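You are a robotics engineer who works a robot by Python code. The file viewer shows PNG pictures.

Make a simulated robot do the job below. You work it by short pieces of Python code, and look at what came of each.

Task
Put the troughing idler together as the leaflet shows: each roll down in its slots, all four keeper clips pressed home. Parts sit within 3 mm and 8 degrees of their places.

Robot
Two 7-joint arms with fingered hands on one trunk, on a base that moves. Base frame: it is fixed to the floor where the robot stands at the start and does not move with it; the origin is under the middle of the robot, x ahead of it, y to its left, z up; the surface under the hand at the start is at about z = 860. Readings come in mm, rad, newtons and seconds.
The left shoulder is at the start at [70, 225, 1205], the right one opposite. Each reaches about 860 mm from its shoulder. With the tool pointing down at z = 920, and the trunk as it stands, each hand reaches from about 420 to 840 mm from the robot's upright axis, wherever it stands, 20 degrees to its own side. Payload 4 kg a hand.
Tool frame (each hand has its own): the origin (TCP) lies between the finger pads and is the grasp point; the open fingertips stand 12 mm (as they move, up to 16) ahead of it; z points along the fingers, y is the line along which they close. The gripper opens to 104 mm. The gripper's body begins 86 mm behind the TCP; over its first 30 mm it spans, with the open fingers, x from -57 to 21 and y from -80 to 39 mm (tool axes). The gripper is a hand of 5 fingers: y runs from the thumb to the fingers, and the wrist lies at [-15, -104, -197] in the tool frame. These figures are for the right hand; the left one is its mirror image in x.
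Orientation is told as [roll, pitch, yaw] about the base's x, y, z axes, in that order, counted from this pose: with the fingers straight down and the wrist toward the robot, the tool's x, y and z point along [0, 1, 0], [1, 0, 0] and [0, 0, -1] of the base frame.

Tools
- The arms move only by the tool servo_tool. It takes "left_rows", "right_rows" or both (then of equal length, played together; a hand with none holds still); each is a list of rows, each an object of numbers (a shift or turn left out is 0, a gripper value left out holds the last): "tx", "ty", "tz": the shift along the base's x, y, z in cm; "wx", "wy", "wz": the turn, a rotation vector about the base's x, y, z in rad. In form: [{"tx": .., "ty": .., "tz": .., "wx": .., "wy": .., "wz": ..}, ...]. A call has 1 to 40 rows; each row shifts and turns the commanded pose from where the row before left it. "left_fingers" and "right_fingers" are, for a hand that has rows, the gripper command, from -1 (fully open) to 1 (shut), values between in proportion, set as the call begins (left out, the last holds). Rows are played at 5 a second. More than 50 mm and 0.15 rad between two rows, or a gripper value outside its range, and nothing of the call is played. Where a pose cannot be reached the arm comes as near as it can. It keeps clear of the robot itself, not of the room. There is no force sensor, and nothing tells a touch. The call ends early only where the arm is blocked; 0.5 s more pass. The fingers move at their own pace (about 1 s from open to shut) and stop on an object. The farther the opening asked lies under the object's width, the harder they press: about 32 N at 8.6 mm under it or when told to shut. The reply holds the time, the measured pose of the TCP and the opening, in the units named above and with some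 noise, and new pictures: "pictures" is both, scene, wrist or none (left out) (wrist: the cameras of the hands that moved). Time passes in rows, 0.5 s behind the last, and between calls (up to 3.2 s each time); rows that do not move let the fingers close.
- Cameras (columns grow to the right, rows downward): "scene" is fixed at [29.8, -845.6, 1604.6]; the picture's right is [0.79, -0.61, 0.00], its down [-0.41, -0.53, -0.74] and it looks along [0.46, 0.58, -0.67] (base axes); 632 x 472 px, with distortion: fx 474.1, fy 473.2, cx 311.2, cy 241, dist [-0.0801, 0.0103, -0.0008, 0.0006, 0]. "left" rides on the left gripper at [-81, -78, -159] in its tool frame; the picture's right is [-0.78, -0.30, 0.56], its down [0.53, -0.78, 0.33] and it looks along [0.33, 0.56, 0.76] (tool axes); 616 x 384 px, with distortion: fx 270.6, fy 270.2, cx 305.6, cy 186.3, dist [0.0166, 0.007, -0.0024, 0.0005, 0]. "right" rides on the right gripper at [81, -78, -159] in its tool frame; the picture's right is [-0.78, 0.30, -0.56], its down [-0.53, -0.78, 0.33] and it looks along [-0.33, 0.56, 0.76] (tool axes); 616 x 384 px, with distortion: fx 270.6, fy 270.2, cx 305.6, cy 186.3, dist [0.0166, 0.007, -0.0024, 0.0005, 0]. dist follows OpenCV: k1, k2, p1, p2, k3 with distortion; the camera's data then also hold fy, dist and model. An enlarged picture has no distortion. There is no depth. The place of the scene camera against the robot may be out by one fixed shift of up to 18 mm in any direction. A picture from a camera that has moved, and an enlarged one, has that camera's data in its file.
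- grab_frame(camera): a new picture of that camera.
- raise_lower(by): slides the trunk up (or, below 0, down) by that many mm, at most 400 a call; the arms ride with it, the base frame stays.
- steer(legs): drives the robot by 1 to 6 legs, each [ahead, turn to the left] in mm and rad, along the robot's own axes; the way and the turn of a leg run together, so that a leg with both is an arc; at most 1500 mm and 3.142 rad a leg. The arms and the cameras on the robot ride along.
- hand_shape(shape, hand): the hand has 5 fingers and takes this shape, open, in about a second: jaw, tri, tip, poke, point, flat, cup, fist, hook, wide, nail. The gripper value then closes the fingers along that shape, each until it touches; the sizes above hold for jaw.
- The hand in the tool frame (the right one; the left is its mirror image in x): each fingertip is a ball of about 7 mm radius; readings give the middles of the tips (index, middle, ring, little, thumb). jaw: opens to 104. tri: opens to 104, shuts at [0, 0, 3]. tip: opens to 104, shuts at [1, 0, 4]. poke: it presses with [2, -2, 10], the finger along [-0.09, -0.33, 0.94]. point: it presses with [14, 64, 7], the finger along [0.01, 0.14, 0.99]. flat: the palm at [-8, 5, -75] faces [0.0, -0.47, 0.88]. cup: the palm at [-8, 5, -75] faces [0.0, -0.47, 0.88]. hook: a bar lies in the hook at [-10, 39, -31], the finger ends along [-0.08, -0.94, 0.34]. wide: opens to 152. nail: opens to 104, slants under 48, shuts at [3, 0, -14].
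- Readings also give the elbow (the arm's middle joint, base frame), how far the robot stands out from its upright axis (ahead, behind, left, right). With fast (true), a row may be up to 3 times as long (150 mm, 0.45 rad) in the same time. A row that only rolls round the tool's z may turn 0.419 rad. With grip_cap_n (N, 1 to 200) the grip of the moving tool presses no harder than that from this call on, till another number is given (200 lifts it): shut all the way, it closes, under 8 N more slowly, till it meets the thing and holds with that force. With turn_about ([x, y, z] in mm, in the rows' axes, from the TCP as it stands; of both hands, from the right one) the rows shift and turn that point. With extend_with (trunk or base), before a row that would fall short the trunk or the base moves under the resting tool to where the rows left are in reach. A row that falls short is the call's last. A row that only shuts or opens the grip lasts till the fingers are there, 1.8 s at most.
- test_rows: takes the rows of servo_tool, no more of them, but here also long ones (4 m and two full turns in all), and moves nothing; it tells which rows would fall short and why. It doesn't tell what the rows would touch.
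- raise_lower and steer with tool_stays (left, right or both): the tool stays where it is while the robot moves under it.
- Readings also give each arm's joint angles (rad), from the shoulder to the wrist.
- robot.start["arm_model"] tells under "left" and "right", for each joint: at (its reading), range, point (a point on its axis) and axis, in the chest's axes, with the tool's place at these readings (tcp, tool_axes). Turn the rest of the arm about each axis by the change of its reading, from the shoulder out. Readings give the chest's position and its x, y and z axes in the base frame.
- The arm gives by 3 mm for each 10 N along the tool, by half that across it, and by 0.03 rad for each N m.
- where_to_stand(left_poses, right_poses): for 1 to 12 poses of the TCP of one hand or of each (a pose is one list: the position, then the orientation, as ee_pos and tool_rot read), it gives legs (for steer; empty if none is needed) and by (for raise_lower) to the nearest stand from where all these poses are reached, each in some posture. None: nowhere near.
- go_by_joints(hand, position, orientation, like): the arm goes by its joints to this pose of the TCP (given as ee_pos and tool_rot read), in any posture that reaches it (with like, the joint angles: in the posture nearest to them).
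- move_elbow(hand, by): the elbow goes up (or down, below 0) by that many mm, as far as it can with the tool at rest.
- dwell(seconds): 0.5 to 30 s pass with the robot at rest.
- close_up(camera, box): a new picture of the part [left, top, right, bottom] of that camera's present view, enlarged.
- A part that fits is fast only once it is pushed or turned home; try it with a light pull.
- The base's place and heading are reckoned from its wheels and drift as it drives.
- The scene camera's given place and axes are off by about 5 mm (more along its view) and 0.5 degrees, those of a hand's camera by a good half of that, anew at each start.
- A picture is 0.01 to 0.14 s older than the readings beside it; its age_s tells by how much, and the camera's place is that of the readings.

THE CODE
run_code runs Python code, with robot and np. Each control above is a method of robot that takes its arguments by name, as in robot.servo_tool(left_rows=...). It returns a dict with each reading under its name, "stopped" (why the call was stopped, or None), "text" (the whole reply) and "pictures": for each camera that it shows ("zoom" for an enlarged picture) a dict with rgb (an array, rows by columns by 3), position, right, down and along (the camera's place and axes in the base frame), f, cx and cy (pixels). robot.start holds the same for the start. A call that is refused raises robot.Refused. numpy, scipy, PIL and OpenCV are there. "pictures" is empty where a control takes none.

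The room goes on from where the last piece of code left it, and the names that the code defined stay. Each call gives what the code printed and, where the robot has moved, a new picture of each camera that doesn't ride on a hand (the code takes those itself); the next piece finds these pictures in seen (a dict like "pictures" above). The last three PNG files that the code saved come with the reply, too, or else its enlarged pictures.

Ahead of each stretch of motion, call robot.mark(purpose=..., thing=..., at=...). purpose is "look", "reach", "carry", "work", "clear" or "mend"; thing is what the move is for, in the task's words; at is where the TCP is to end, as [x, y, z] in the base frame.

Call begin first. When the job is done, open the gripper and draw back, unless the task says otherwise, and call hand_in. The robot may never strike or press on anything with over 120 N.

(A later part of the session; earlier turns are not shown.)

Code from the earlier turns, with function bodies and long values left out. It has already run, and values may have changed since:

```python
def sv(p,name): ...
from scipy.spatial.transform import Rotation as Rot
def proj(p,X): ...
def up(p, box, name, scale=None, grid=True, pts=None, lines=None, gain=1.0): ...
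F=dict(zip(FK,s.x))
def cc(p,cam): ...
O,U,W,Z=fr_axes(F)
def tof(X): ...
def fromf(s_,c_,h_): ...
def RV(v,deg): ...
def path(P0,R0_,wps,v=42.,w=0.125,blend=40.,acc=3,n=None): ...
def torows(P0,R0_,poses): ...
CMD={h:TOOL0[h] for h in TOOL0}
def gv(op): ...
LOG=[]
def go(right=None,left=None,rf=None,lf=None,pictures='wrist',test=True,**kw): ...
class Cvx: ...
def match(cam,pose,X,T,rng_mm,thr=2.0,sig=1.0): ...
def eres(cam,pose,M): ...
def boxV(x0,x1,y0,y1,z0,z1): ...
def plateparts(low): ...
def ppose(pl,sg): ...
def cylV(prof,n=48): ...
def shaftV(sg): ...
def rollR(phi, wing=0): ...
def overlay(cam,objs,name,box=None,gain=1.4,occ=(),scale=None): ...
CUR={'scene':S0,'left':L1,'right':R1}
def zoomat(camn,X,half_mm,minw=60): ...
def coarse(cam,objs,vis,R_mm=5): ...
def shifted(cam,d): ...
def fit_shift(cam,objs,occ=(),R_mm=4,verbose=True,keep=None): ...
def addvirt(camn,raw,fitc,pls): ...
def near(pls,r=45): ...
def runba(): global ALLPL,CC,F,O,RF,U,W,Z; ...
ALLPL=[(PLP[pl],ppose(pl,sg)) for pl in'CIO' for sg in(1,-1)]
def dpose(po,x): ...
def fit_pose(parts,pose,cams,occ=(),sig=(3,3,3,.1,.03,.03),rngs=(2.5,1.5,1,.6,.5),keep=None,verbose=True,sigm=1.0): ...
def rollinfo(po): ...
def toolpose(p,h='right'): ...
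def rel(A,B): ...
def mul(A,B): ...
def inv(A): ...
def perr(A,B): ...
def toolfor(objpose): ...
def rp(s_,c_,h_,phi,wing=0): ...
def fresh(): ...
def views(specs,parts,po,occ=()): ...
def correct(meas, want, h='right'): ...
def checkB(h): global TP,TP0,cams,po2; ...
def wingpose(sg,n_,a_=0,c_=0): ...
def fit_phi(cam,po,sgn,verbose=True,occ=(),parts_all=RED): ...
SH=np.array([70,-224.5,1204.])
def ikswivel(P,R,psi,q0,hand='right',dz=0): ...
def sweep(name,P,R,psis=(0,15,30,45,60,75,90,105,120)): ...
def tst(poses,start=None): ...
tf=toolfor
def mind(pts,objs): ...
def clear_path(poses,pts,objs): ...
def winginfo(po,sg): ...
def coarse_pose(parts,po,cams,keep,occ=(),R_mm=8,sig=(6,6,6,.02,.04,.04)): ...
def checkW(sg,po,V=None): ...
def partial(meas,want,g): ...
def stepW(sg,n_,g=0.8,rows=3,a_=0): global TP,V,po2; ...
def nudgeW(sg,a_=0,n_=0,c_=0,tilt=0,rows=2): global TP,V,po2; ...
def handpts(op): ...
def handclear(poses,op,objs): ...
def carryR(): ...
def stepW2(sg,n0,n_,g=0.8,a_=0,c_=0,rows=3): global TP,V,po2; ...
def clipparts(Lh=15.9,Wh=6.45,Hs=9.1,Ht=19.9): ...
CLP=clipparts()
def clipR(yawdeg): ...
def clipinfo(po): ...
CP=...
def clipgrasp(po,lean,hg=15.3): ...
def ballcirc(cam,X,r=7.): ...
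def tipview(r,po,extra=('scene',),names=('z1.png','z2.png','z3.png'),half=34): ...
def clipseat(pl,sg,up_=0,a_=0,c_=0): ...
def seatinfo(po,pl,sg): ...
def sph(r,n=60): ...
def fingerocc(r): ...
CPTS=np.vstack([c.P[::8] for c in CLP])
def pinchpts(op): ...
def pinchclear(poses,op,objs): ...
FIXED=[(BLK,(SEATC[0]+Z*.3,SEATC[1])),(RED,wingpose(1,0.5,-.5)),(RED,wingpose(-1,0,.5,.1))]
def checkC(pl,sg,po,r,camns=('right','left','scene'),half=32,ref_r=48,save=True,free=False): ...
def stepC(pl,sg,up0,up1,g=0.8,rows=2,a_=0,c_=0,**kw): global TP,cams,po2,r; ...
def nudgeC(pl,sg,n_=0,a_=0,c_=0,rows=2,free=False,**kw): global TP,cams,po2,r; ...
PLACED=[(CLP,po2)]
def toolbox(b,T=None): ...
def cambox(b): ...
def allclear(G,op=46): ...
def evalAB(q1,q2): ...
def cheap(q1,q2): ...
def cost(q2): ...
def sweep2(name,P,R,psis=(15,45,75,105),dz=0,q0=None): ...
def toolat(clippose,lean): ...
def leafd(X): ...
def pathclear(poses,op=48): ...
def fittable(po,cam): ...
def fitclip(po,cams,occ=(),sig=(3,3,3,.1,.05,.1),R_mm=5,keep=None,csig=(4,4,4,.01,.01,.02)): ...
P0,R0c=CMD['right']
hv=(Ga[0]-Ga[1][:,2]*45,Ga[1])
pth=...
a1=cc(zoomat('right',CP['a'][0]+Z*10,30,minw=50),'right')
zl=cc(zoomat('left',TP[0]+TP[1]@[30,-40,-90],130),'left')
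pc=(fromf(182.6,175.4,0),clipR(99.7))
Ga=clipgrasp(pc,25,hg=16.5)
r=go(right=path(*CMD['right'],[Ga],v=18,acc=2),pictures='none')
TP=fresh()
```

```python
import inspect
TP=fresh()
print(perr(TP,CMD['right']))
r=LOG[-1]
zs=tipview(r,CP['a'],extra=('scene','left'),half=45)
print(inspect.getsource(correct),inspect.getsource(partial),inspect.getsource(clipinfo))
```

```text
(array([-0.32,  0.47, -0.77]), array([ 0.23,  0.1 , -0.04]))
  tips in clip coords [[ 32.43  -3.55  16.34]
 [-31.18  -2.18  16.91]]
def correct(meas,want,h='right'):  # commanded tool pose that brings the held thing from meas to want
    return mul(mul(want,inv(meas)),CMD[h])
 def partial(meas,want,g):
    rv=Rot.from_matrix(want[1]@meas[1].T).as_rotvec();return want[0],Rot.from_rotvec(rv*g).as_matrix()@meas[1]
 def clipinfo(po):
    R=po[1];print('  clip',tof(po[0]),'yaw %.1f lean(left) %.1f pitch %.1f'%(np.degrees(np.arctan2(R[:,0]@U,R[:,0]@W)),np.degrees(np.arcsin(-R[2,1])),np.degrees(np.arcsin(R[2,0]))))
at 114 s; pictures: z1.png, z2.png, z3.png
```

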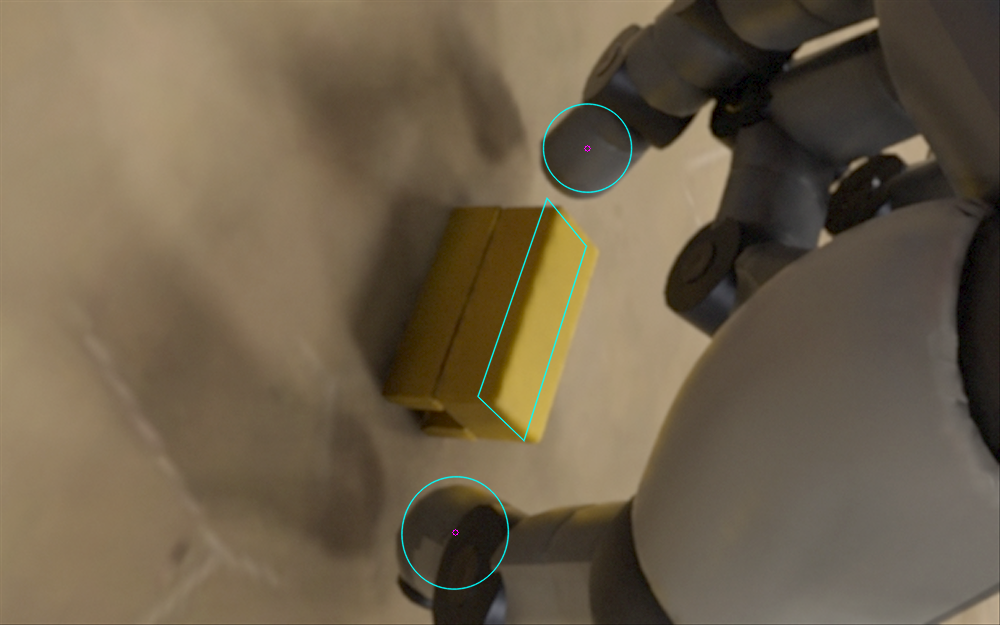

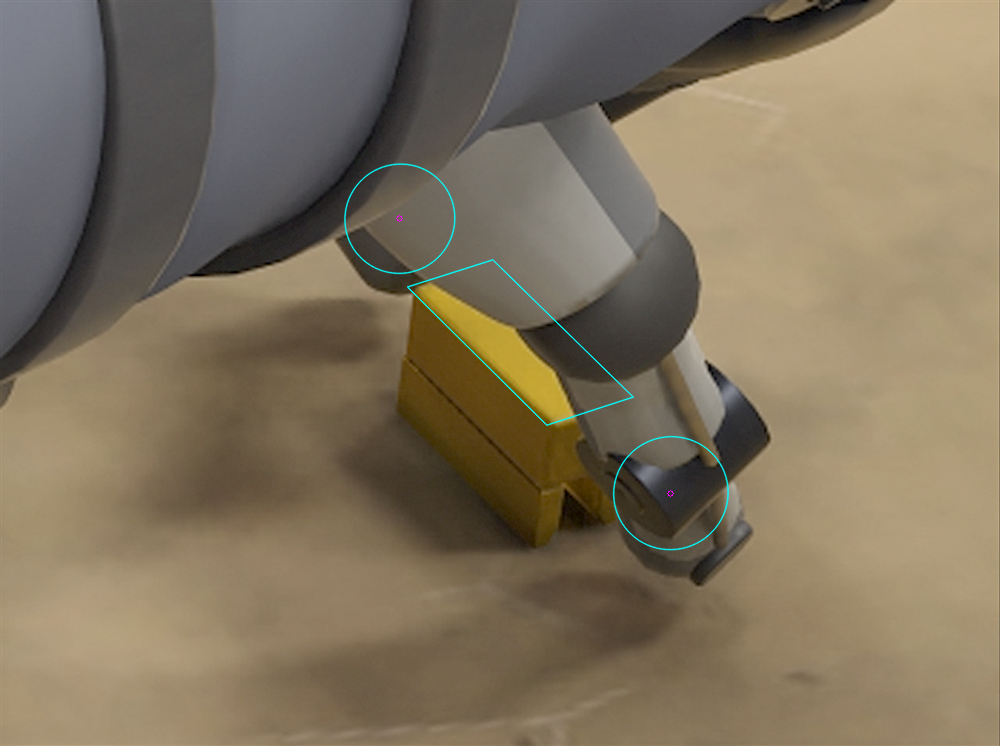

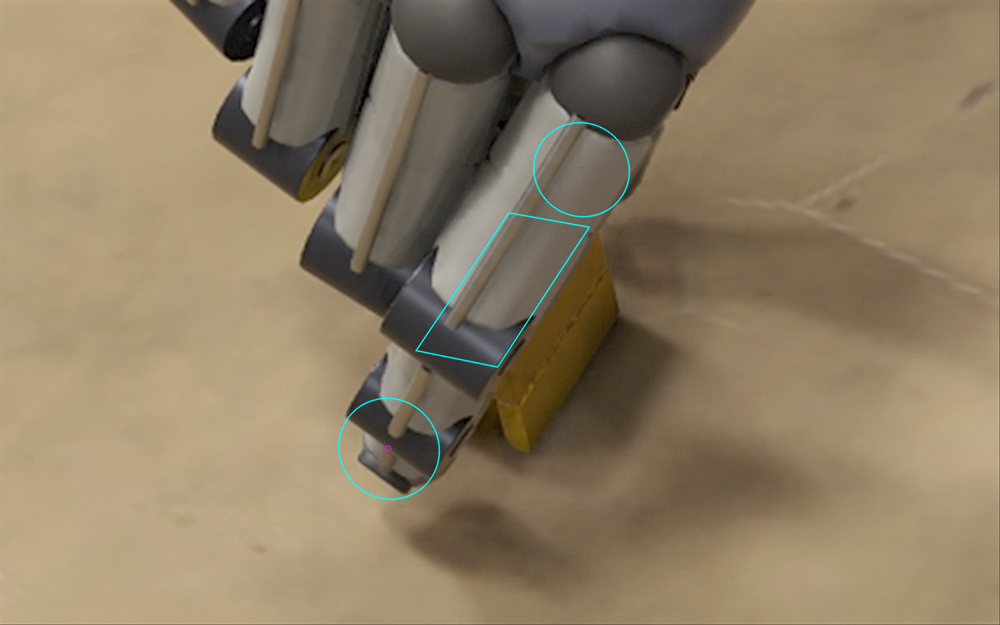

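```python
po=CP['a'];zr,zsn,zl=zs
tips=np.array(r['right_fingertips'])[[0,4]]@TP[1].T+TP[0]
for nm,z,X in(('right',zr,po[0]+po[1][:,2]*15),('scene',zsn,tips[1]),('left',zl,tips[0])):
    h,w=z['rgb'].shape[:2];sc=1000/w
    J=np.array([(proj(z,X+po[1][:,i])[0]-proj(z,X)[0])*sc for i in range(3)]).T
    print(nm,w,h,np.round(J,2).tolist())
pf=fitclip(po,[zr],occ=[fingerocc(r)],sig=(3,3,3,.001,.001,.05),R_mm=4,csig=(4,4,4,.001,.001,.02));clipinfo(pf)
print('clip (hand cam) in CP coords',(pf[0]-po[0])@po[1]); print('tips',(tips-pf[0])@pf[1])
overlay(zr,[(CLP,pf)],'z1.png',gain=1.6)
print('view dir',((po[0]-zr['position'])/np.linalg.norm(po[0]-zr['position']))@po[1])
```

```text
right 616 385 [[2.11, -3.35, 5.7], [-6.06, -3.55, 0.15]]
scene 632 472 [[-4.55, -6.72, 1.0], [-4.48, 2.22, -6.34]]
left 616 385 [[-3.09, 6.33, -1.43], [4.64, 1.38, -5.35]]
  coarse [-0.21 -1.36  1.52] [0.   0.   0.01] res [-0.03 -0.01]
  scores [np.float64(0.73), np.float64(0.23), np.float64(0.2), np.float64(0.28)]
  clip [183.59 177.37  -0.24] yaw 101.1 lean(left) -0.6 pitch 0.0
clip (hand cam) in CP coords [ 1.35 -3.95 -0.24]
tips [[ 31.08  -0.3   16.57]
 [-32.46   2.85  17.12]]
view dir [ 0.39 -0.69 -0.62]
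at 114 s; pictures: z1.png
```

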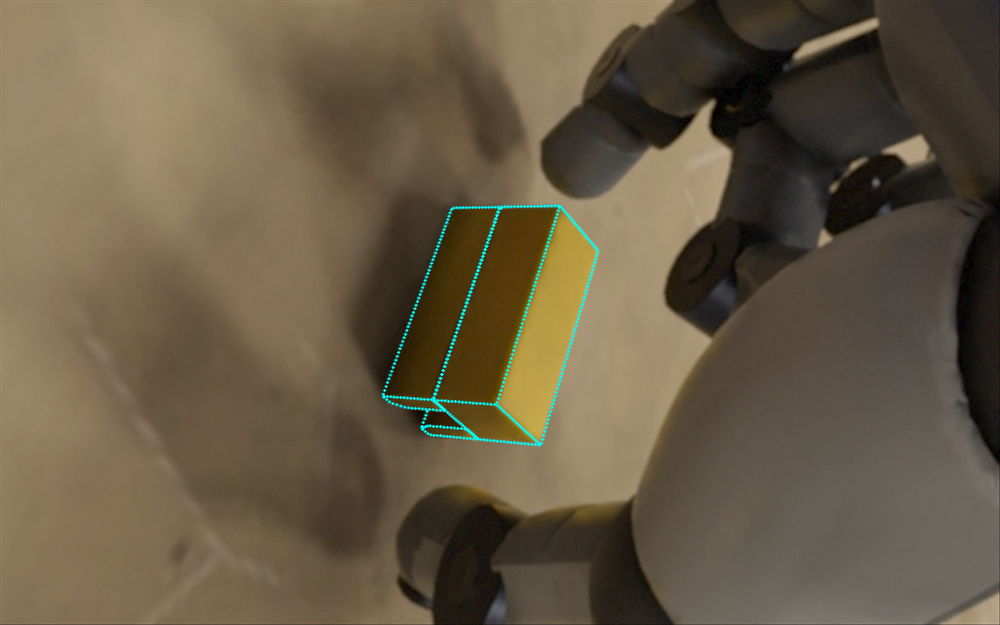

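```python
robot.mark(purpose='reach',thing='keeper clip',at=list(map(float,CMD['right'][0])))
r=go(right=[CMD['right']],rf=1.0,test=False,pictures='none')
TP=fresh();print(r['right_fingertips'])
z=cc(zoomat('right',pf[0]+pf[1][:,2]*12,40,minw=50),'right')
pg=fitclip(pf,[z],occ=[fingerocc(r)],sig=(3,3,2,.03,.03,.08),R_mm=4,csig=(4,4,2,.01,.01,.03));clipinfo(pg)
overlay(z,[(CLP,pg)],'z1.png',gain=1.6)
tips=np.array(r['right_fingertips'])[[0,4]]@TP[1].T+TP[0];print('tips',(tips-pg[0])@pg[1])
for camn,nm in(('scene','z2.png'),('left','z3.png')):
    z=cc(zoomat(camn,pg[0]+pg[1][:,2]*14,40,minw=50),camn);overlay(z,[(CLP,pg)],nm,gain=1.6)
```

```text
t 116.2 stopped None | pos [182.65 173.49  20.4 ] cmd [182.9  174.18  20.16] open 29.4 q [1.264, 0.342, -1.269, 0.483, 1.902, -0.901, -1.676] elbow [ -58.56 -154.94  261.2 ] chest z 1209.7
[[0.4, 19.8, 4.0], [-9.6, -4.5, -51.9], [-23.9, -6.7, -60.4], [-36.1, -6.9, -65.8], [-0.1, -21.2, 2.4]]
  coarse [-0.23 -0.4   0.09] [ 0.   -0.    0.01] res [-0.01 -0.01]
  scores [np.float64(0.79), np.float64(0.8), np.float64(0.71), np.float64(0.79)]
  clip [182.83 177.22   0.58] yaw 100.8 lean(left) -0.0 pitch 0.9
tips [[ 19.69   0.83  14.56]
 [-21.27   1.9   16.82]]
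at 116 s; pictures: scene, z1.png, z2.png, z3.png
```

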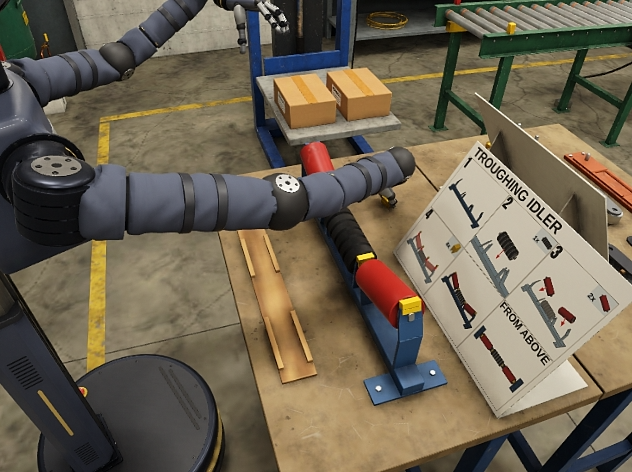

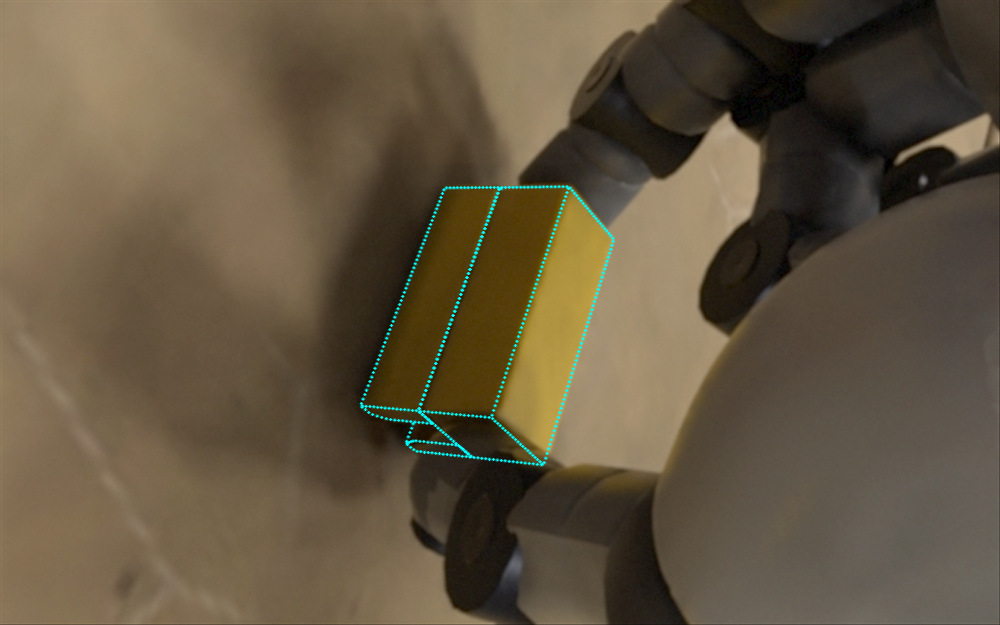

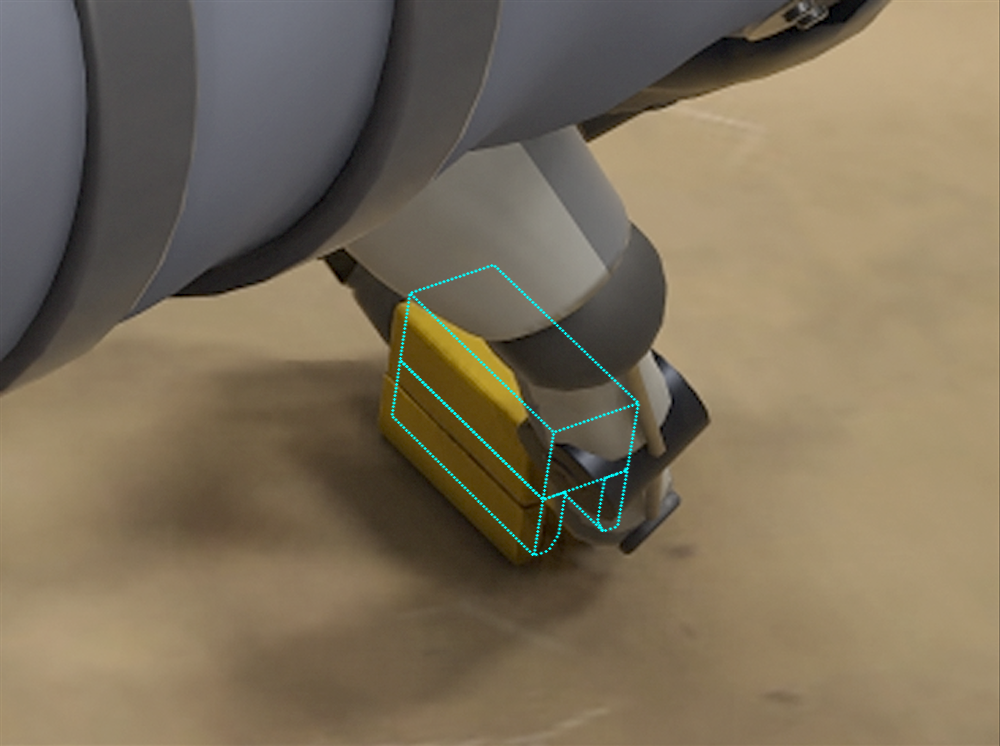

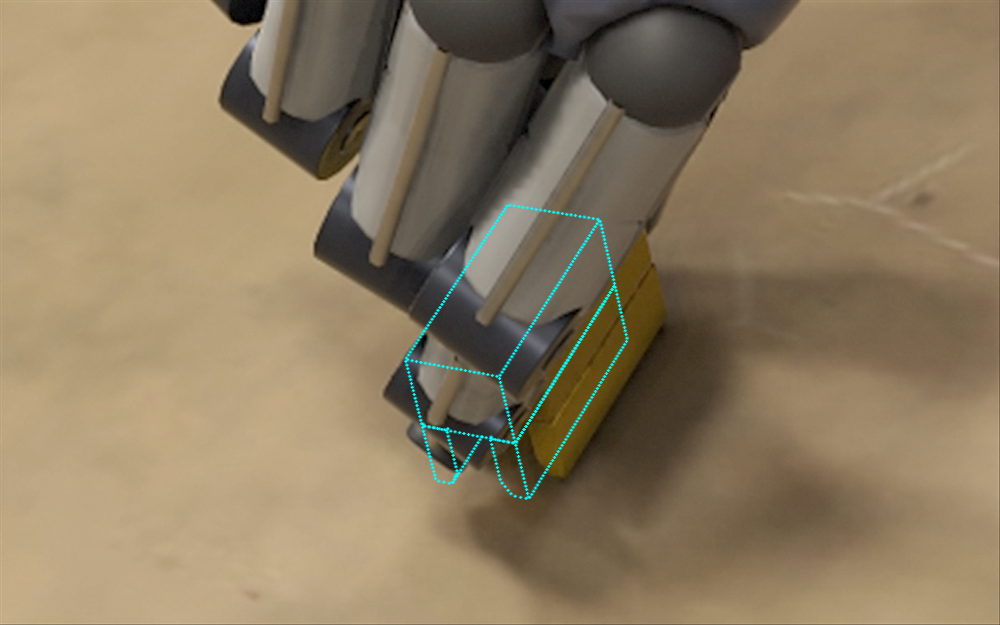

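```python
GR=rel(TP,pg)
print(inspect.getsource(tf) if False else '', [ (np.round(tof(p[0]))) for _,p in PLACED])
S=clipseat('O',1);print('seat',tof(S[0]),np.round(S[1].T@np.array([U,W,Z]).T,2))
G=tf(clipseat('O',1,17));print('goal TCP',tof(G[0]),np.round(G[1].T@np.array([U,W,Z]).T,2))
print('now',tof(TP[0]),np.round(TP[1].T@np.array([U,W,Z]).T,2))
from scipy.spatial.transform import Slerp
Sl=Slerp([0,1],Rot.from_matrix([pg[1],S[1]]))
print('angle',np.degrees((Rot.from_matrix(S[1])*Rot.from_matrix(pg[1]).inv()).magnitude()))
p0=pg[0]-TP[1][:,2]*70
wp=[tf((p0,pg[1])),tf((fromf(215,105,185),Sl(.35).as_matrix())),tf((fromf(275,40,235),Sl(.8).as_matrix())),tf(clipseat('O',1,45)),tf(clipseat('O',1,17))]
p3=path(*CMD['right'],wp,v=34,w=.11,blend=22);print(len(p3))
print(np.round([tof(mul(p,GR)[0]) for p in p3]).astype(int).T)
print(robot.test_rows(right_rows=torows(*CMD['right'],p3))['text'])
print(clear_path(p3,CPTS,ALLPL+FIXED));pathclear(p3,30)
```

```text
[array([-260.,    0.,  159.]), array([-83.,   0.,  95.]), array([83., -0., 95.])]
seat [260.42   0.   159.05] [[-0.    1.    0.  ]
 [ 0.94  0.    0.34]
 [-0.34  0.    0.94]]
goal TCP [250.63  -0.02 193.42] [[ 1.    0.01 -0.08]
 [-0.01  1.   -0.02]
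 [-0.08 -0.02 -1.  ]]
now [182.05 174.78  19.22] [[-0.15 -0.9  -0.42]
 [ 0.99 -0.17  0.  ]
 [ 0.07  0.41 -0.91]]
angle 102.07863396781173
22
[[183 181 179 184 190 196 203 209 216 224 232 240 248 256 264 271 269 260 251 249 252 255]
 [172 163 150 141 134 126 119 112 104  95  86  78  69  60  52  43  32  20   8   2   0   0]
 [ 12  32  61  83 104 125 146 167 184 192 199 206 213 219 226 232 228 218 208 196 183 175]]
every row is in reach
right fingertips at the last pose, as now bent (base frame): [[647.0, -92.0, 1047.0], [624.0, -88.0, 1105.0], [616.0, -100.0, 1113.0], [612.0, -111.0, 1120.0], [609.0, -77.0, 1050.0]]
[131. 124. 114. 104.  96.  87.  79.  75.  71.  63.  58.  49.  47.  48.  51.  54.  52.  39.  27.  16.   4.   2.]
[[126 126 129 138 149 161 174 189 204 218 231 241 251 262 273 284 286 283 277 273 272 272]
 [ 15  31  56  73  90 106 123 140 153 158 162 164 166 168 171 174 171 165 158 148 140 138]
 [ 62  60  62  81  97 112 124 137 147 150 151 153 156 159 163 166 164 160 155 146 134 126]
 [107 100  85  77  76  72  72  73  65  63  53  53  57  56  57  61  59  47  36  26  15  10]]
at 116 s; pictures: scene
```

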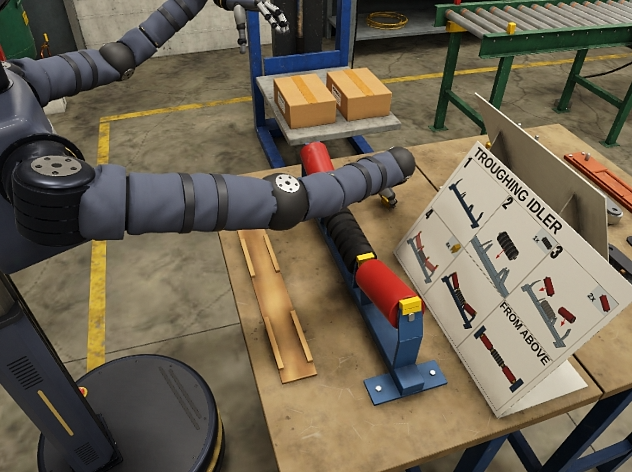

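```python
print(CPTS.min(0),CPTS.max(0),len(CPTS))
for u in(25,20,17,14,11.3):
    for pl,sg in(('O',1),('O',-1),('C',1)):
        p=clipseat(pl,sg,u);print(u,pl,sg,round(mind(CPTS@p[1].T+p[0],ALLPL+FIXED),1),end=' | ')
    print()
print(F)
```

```text
[-15.9   -6.45   0.  ] [15.9   6.45 19.9 ] 132
25 O 1 4.3 | 25 O -1 4.5 | 25 C 1 5.3 | 
20 O 1 2.0 | 20 O -1 2.2 | 20 C 1 1.8 | 
17 O 1 2.0 | 17 O -1 2.2 | 17 C 1 1.7 | 
14 O 1 2.0 | 14 O -1 2.2 | 14 C 1 1.7 | 
11.3 O 1 1.3 | 11.3 O -1 1.4 | 11.3 C 1 1.1 | 
{'cx': 539.5346756061771, 'cy': -318.3101813370909, 'z0': 857.6023207257399, 'yaw': -0.36139539737030885, 'sc': 83.11164664624704, 'hc': 78.41628373590319, 'si': 109.72138132157959, 'hi': 86.83609927321311, 'th': 0.3488678992725173, 'Lw': 166.30361346035897, 't': 4.809868131595391, 'H': 25.446758756372553, 'hch': 4.766157480289463, 'sw': 11.869329171782878, 'ci': 8.793783365291272, 'co': 17.96176170573465, 'w': 20.69175968012612, 'sfi': 270.4514022616286, 'sfo': 319.84496183088544, 'cf': 69.72100416048342, 'sb': 295.24178822516564, 'cb': 52.05656619595572, 'hb': 10.223351529502054, 'se': 319.44799468890403, 'hbe': 32.15585918996296}
at 116 s; pictures: none, as the robot has not moved
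```

```python
wp=[tf((p0,pg[1])),tf((fromf(212,105,180),Sl(.38).as_matrix())),tf((fromf(250,38,226),Sl(.84).as_matrix())),tf(clipseat('O',1,48)),tf(clipseat('O',1,22))]
p3=path(*CMD['right'],wp,v=34,w=.11,blend=22);print(len(p3),tst(p3))
cl=clear_path(p3,CPTS,ALLPL+FIXED);print(cl);pathclear(p3,30)
assert cl[:-4].min()>20
robot.mark(purpose='carry',thing='keeper clip to the left outer plate',at=list(map(float,p3[-1][0])))
r=go(right=p3,pictures='none')
TP=fresh();print(perr(TP,CMD['right']));po=mul(TP,GR);seatinfo(po,'O',1)
po2,cams=checkC('O',1,po,r)
```

```text
22 every row is in reach
[131. 124. 114. 105.  97.  88.  81.  75.  72.  65.  61.  53.  44.  46.  47.  47.  47.  38.  30.  20.   8.   2.]
[[126 126 129 137 146 156 167 180 194 206 216 224 231 240 248 258 267 272 272 273 272 272]
 [ 15  31  55  71  85 100 115 130 144 152 156 159 162 165 168 172 174 169 162 152 140 140]
 [ 62  60  62  79  93 108 117 128 139 145 147 149 152 155 159 163 166 163 158 150 139 131]
 [107 100  85  78  76  73  73  67  68  62  57  49  52  54  53  53  53  46  40  31  18  13]]
t 121.0 stopped None | pos [247.94  -0.53 196.8 ] cmd [248.92  -0.02 198.12] open 27.5 q [1.696, 0.353, -1.614, 1.485, 1.061, -1.607, 1.461] elbow [ -58.26 -144.25  393.4 ] chest z 1212.4
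(array([ 0.66, -0.25, -0.3 ]), array([0.1 , 0.1 , 0.04]))
  clip vs seat: along -0.28 across(left+) 0.55 up 21.49 | lean(right+) 0.1 pitch 0.1 yaw 0.0
right  shift px [-5.97  1.59] n 690 med mm 0.177
left  shift px [  6.57 -11.08] n 511 med mm 0.111
scene  shift px [-0.06  0.1 ] n 70 med mm 0.055
  coarse [-0.28  0.63  1.32] [ 0.03 -0.01 -0.26] res [-0.13  0.29  0.01  0.09  0.32 -0.19]
  scores [np.float64(0.65), np.float64(0.65), np.float64(0.65), np.float64(0.65)]
  clip vs seat: along -0.94 across(left+) 1.50 up 23.10 | lean(right+) 0.2 pitch 1.5 yaw -2.0
at 121 s; pictures: scene, z1.png, z2.png, z3.png
```

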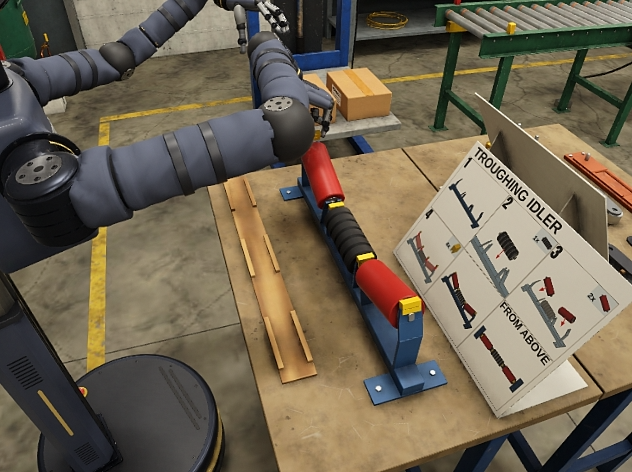

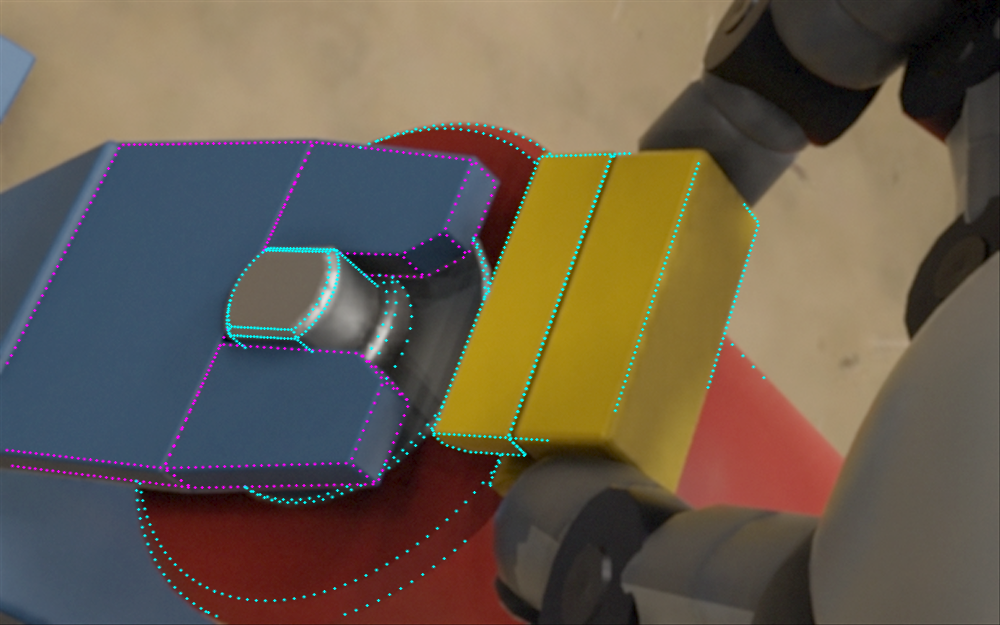

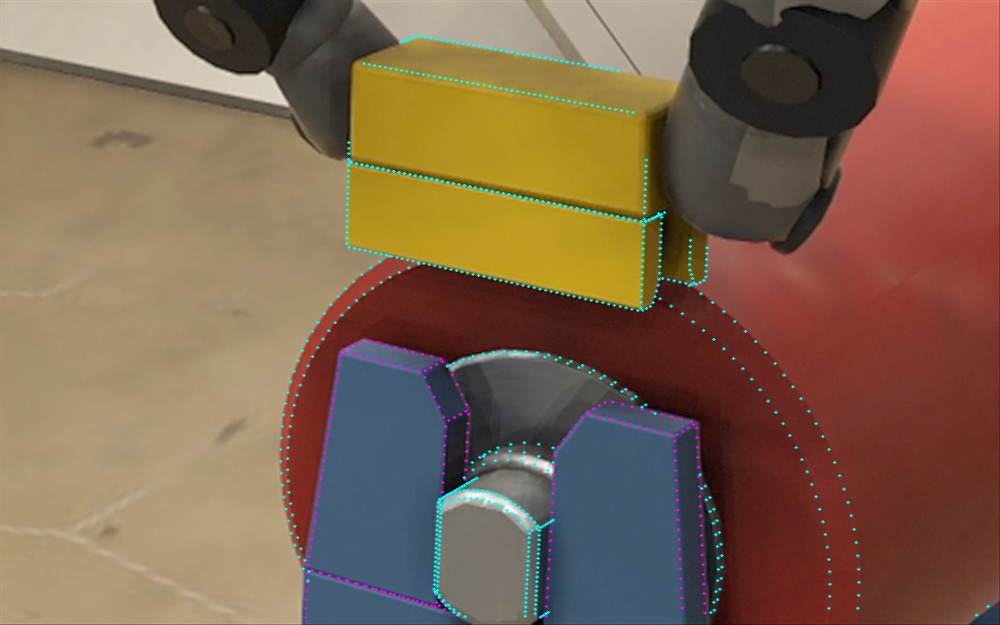

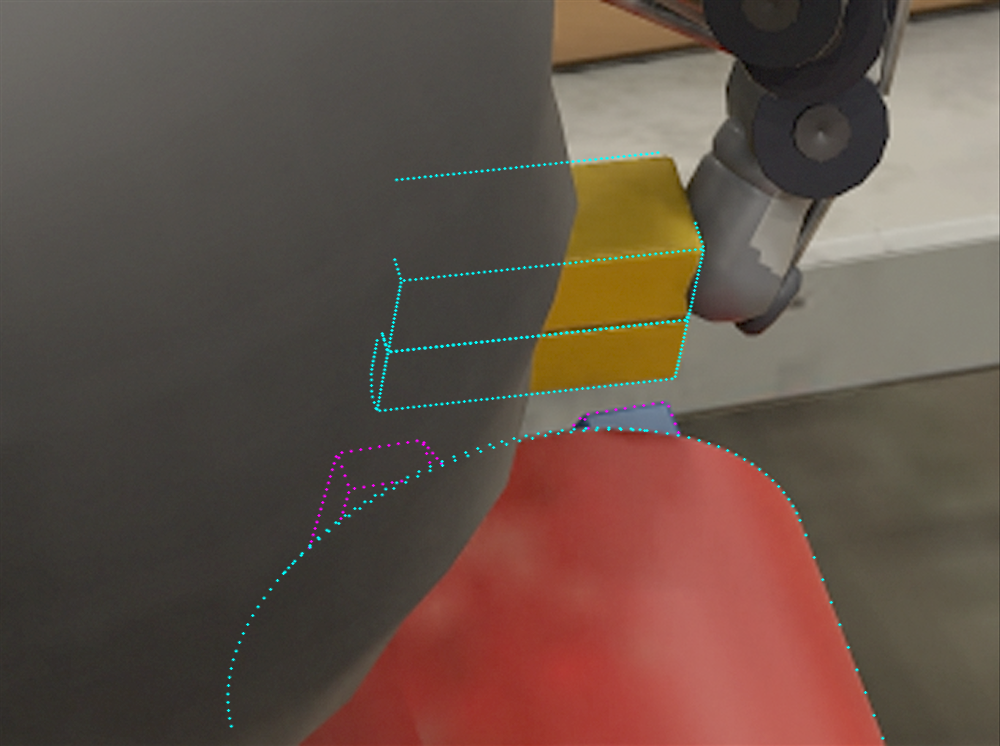

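```python
CN=('right','left','scene')
stepC('O',1,19,11.3,g=.8,a_=0.2)
```

```text
t 122.0 stopped None | pos [251.39   0.4  186.5 ] cmd [251.81   0.53 186.62] open 27.5 q [1.7, 0.347, -1.655, 1.503, 1.035, -1.576, 1.487] elbow [ -55.49 -147.12  390.3 ] chest z 1210.6
(array([ 0.16, -0.35,  0.47]), array([-0.15, -0.01, -0.21])) [0.4, 19.8, 4.0] [0.1, -22.2, 3.1]
  clip vs seat: along -0.00 across(left+) -0.03 up 12.20 | lean(right+) -0.1 pitch -0.0 yaw -0.6
right  shift px [-1.73  4.7 ] n 598 med mm 0.17
left  shift px [  6.55 -10.18] n 526 med mm 0.135
scene  shift px [-0.37  0.97] n 54 med mm 0.032
  coarse [ 0.29  0.5  -0.62] [ 0.03 -0.02 -0.18] res [-0.01  0.12  0.11  0.14  0.22 -0.17]
  scores [np.float64(0.69), np.float64(0.69), np.float64(0.69), np.float64(0.53)]
  clip vs seat: along 0.27 across(left+) 0.59 up 11.58 | lean(right+) 0.6 pitch 0.1 yaw -0.5
at 122 s; pictures: scene, z1.png, z2.png, z3.png
```

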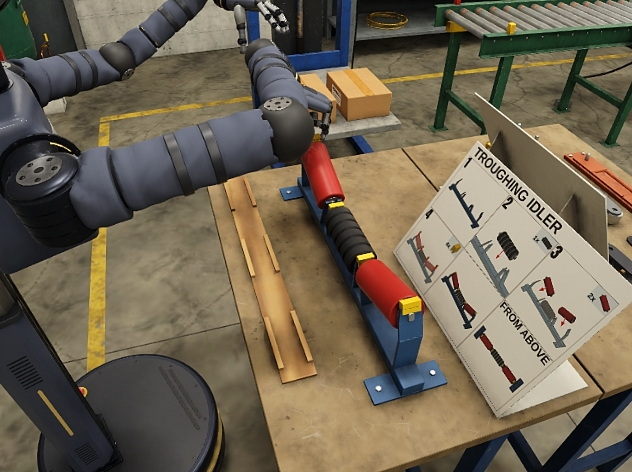

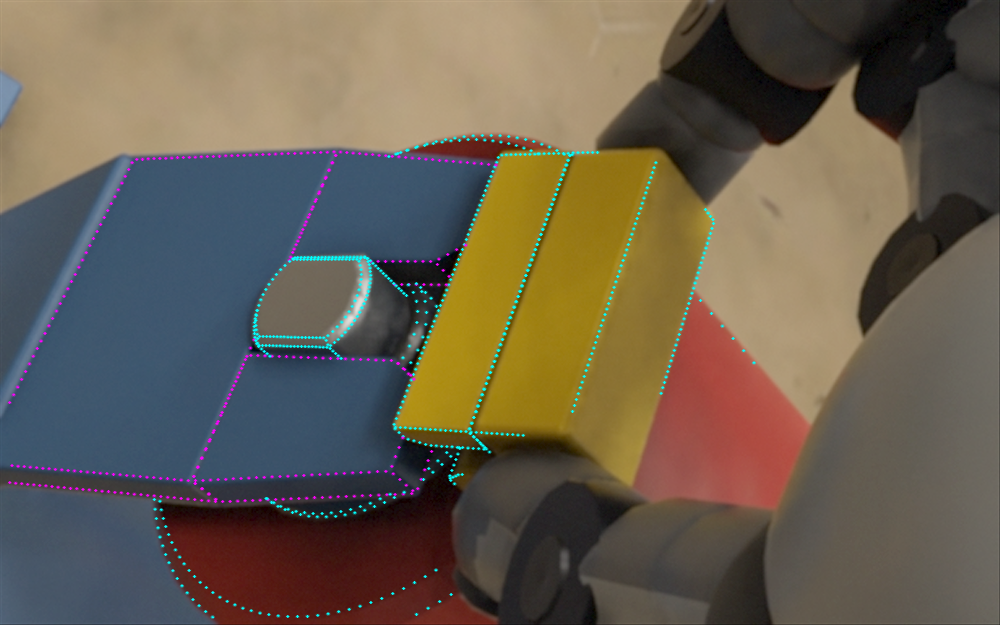

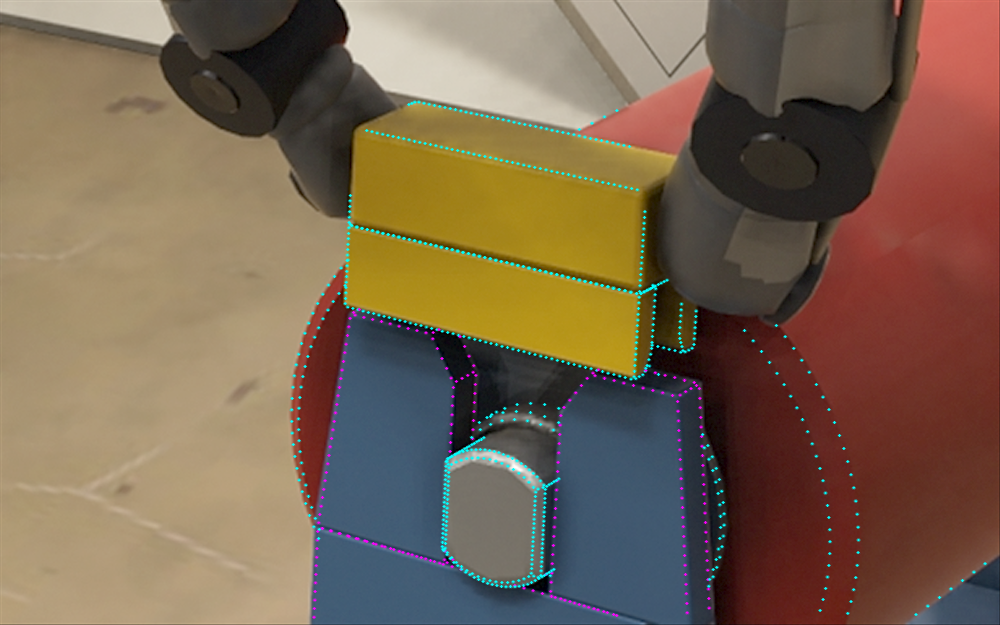

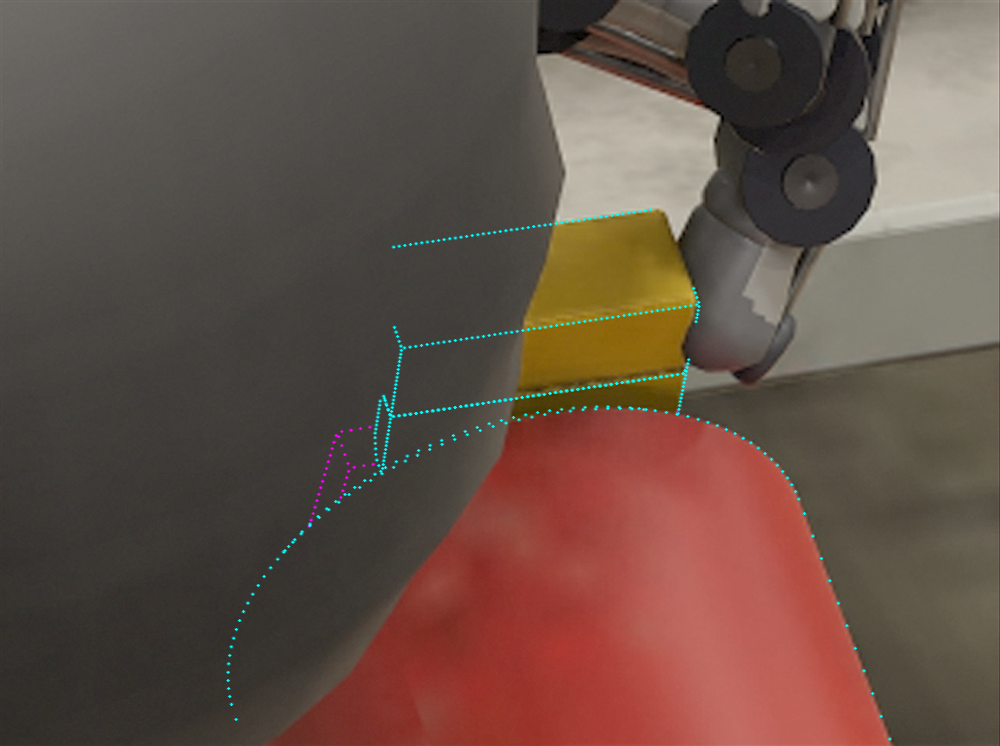

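```python
robot.mark(purpose='work',thing='press the keeper clip home on the left outer plate',at=list(map(float,correct(po2,clipseat('O',1,0))[0])))
stepC('O',1,10.6,1.0,g=.4,rows=4,a_=0.15)
```

```text
t 123.3 stopped None | pos [254.92   0.68 178.  ] cmd [255.08   0.24 176.55] open 27.4 q [1.682, 0.339, -1.66, 1.494, 1.023, -1.564, 1.487] elbow [ -50.53 -147.28  386.5 ] chest z 1210.2
(array([ 1.43, -0.56,  3.14]), array([0.16, 0.24, 0.2 ])) [0.4, 19.8, 4.0] [-1.6, -22.2, 3.5]
  clip vs seat: along -0.34 across(left+) 2.33 up 3.07 | lean(right+) 0.6 pitch 0.5 yaw 0.0
right  shift px [-2.    0.46] n 504 med mm 0.176
left  shift px [-5.79 -4.44] n 502 med mm 0.091
scene  shift px [0.84 2.43] n 57 med mm 0.056
  coarse [-0.58 -1.61  0.45] [-0.    0.    0.04] res [-0.18  0.22 -0.29 -0.2  -0.05  0.06]
  scores [np.float64(0.75), np.float64(0.75), np.float64(0.58), np.float64(0.75)]
  clip vs seat: along -0.72 across(left+) -0.30 up 3.18 | lean(right+) -2.5 pitch 1.0 yaw 1.7
at 123 s; pictures: scene, z1.png, z2.png, z3.png
```

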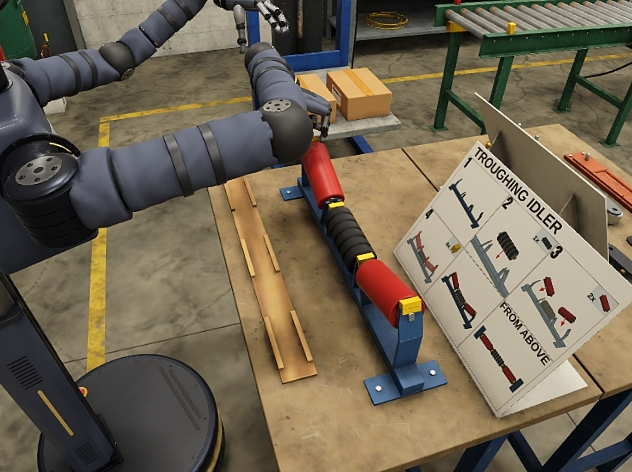

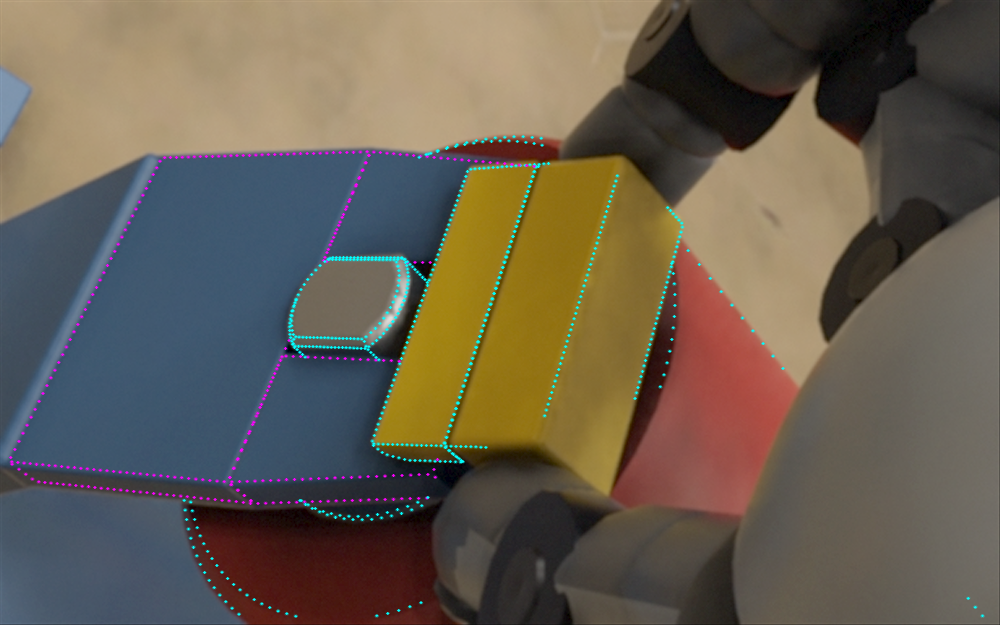

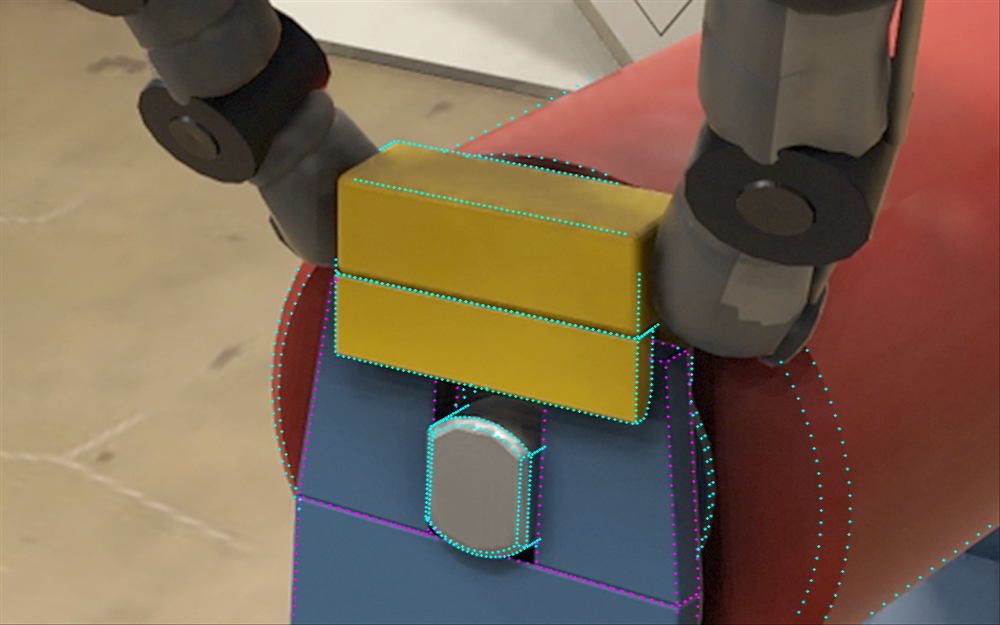

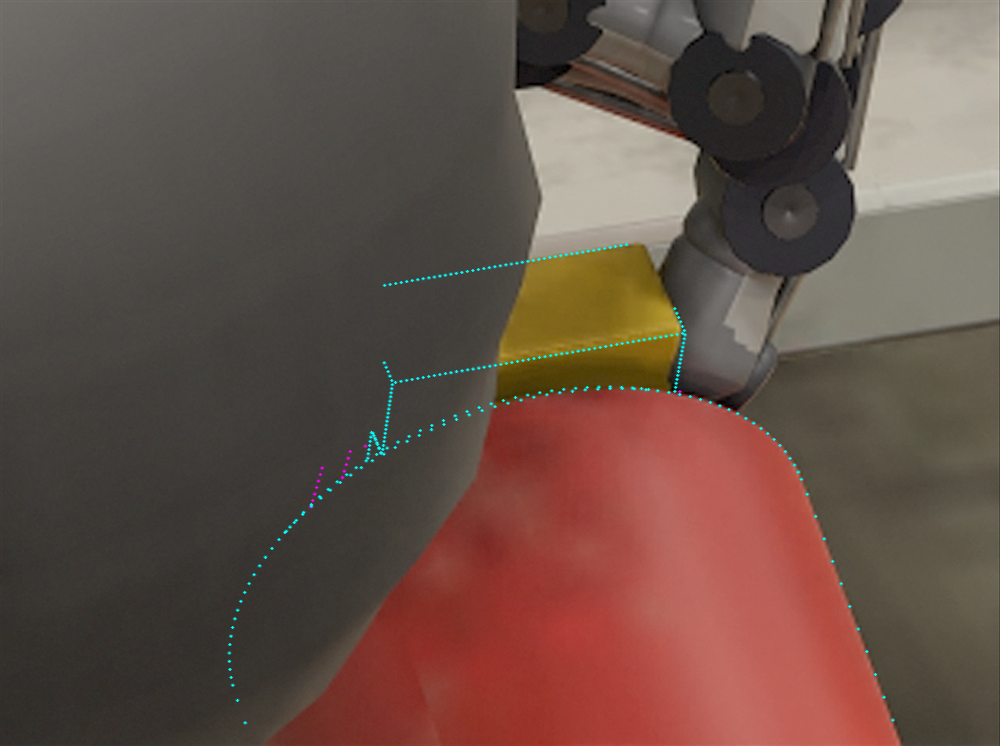

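```python
nudgeC('O',1,n_=-5.3,a_=-0.8,c_=0.4)
```

```text
t 124.1 stopped None | pos [254.77  -0.55 178.6 ] cmd [256.14   0.64 171.3 ] open 27.7 q [1.677, 0.335, -1.658, 1.487, 1.019, -1.562, 1.487] elbow [ -52.71 -143.14  385.3 ] chest z 1210.4
(array([ 0.32, -1.04,  6.21]), array([0.05, 0.31, 0.04])) [0.4, 19.8, 4.0] [-1.6, -21.5, 2.1]
  tips vs seat [[ 19.44   1.48  15.03]
 [-21.86   0.02  17.34]]
right  shift px [-2.3   0.22] n 516 med mm 0.136
left  shift px [ 4.11 -1.65] n 502 med mm 0.075
scene  shift px [2.77 2.71] n 61 med mm 0.062
  coarse [-0.68  0.19 -1.13] [ 0.03 -0.06 -0.17] res [-0.06  0.21  0.06  0.1   0.27 -0.2 ]
  scores [np.float64(0.79), np.float64(0.79), np.float64(0.69), np.float64(0.79)]
  clip vs seat: along -1.39 across(left+) -0.01 up 2.10 | lean(right+) -1.3 pitch 0.3 yaw 1.4
at 124 s; pictures: scene, z1.png, z2.png, z3.png
```

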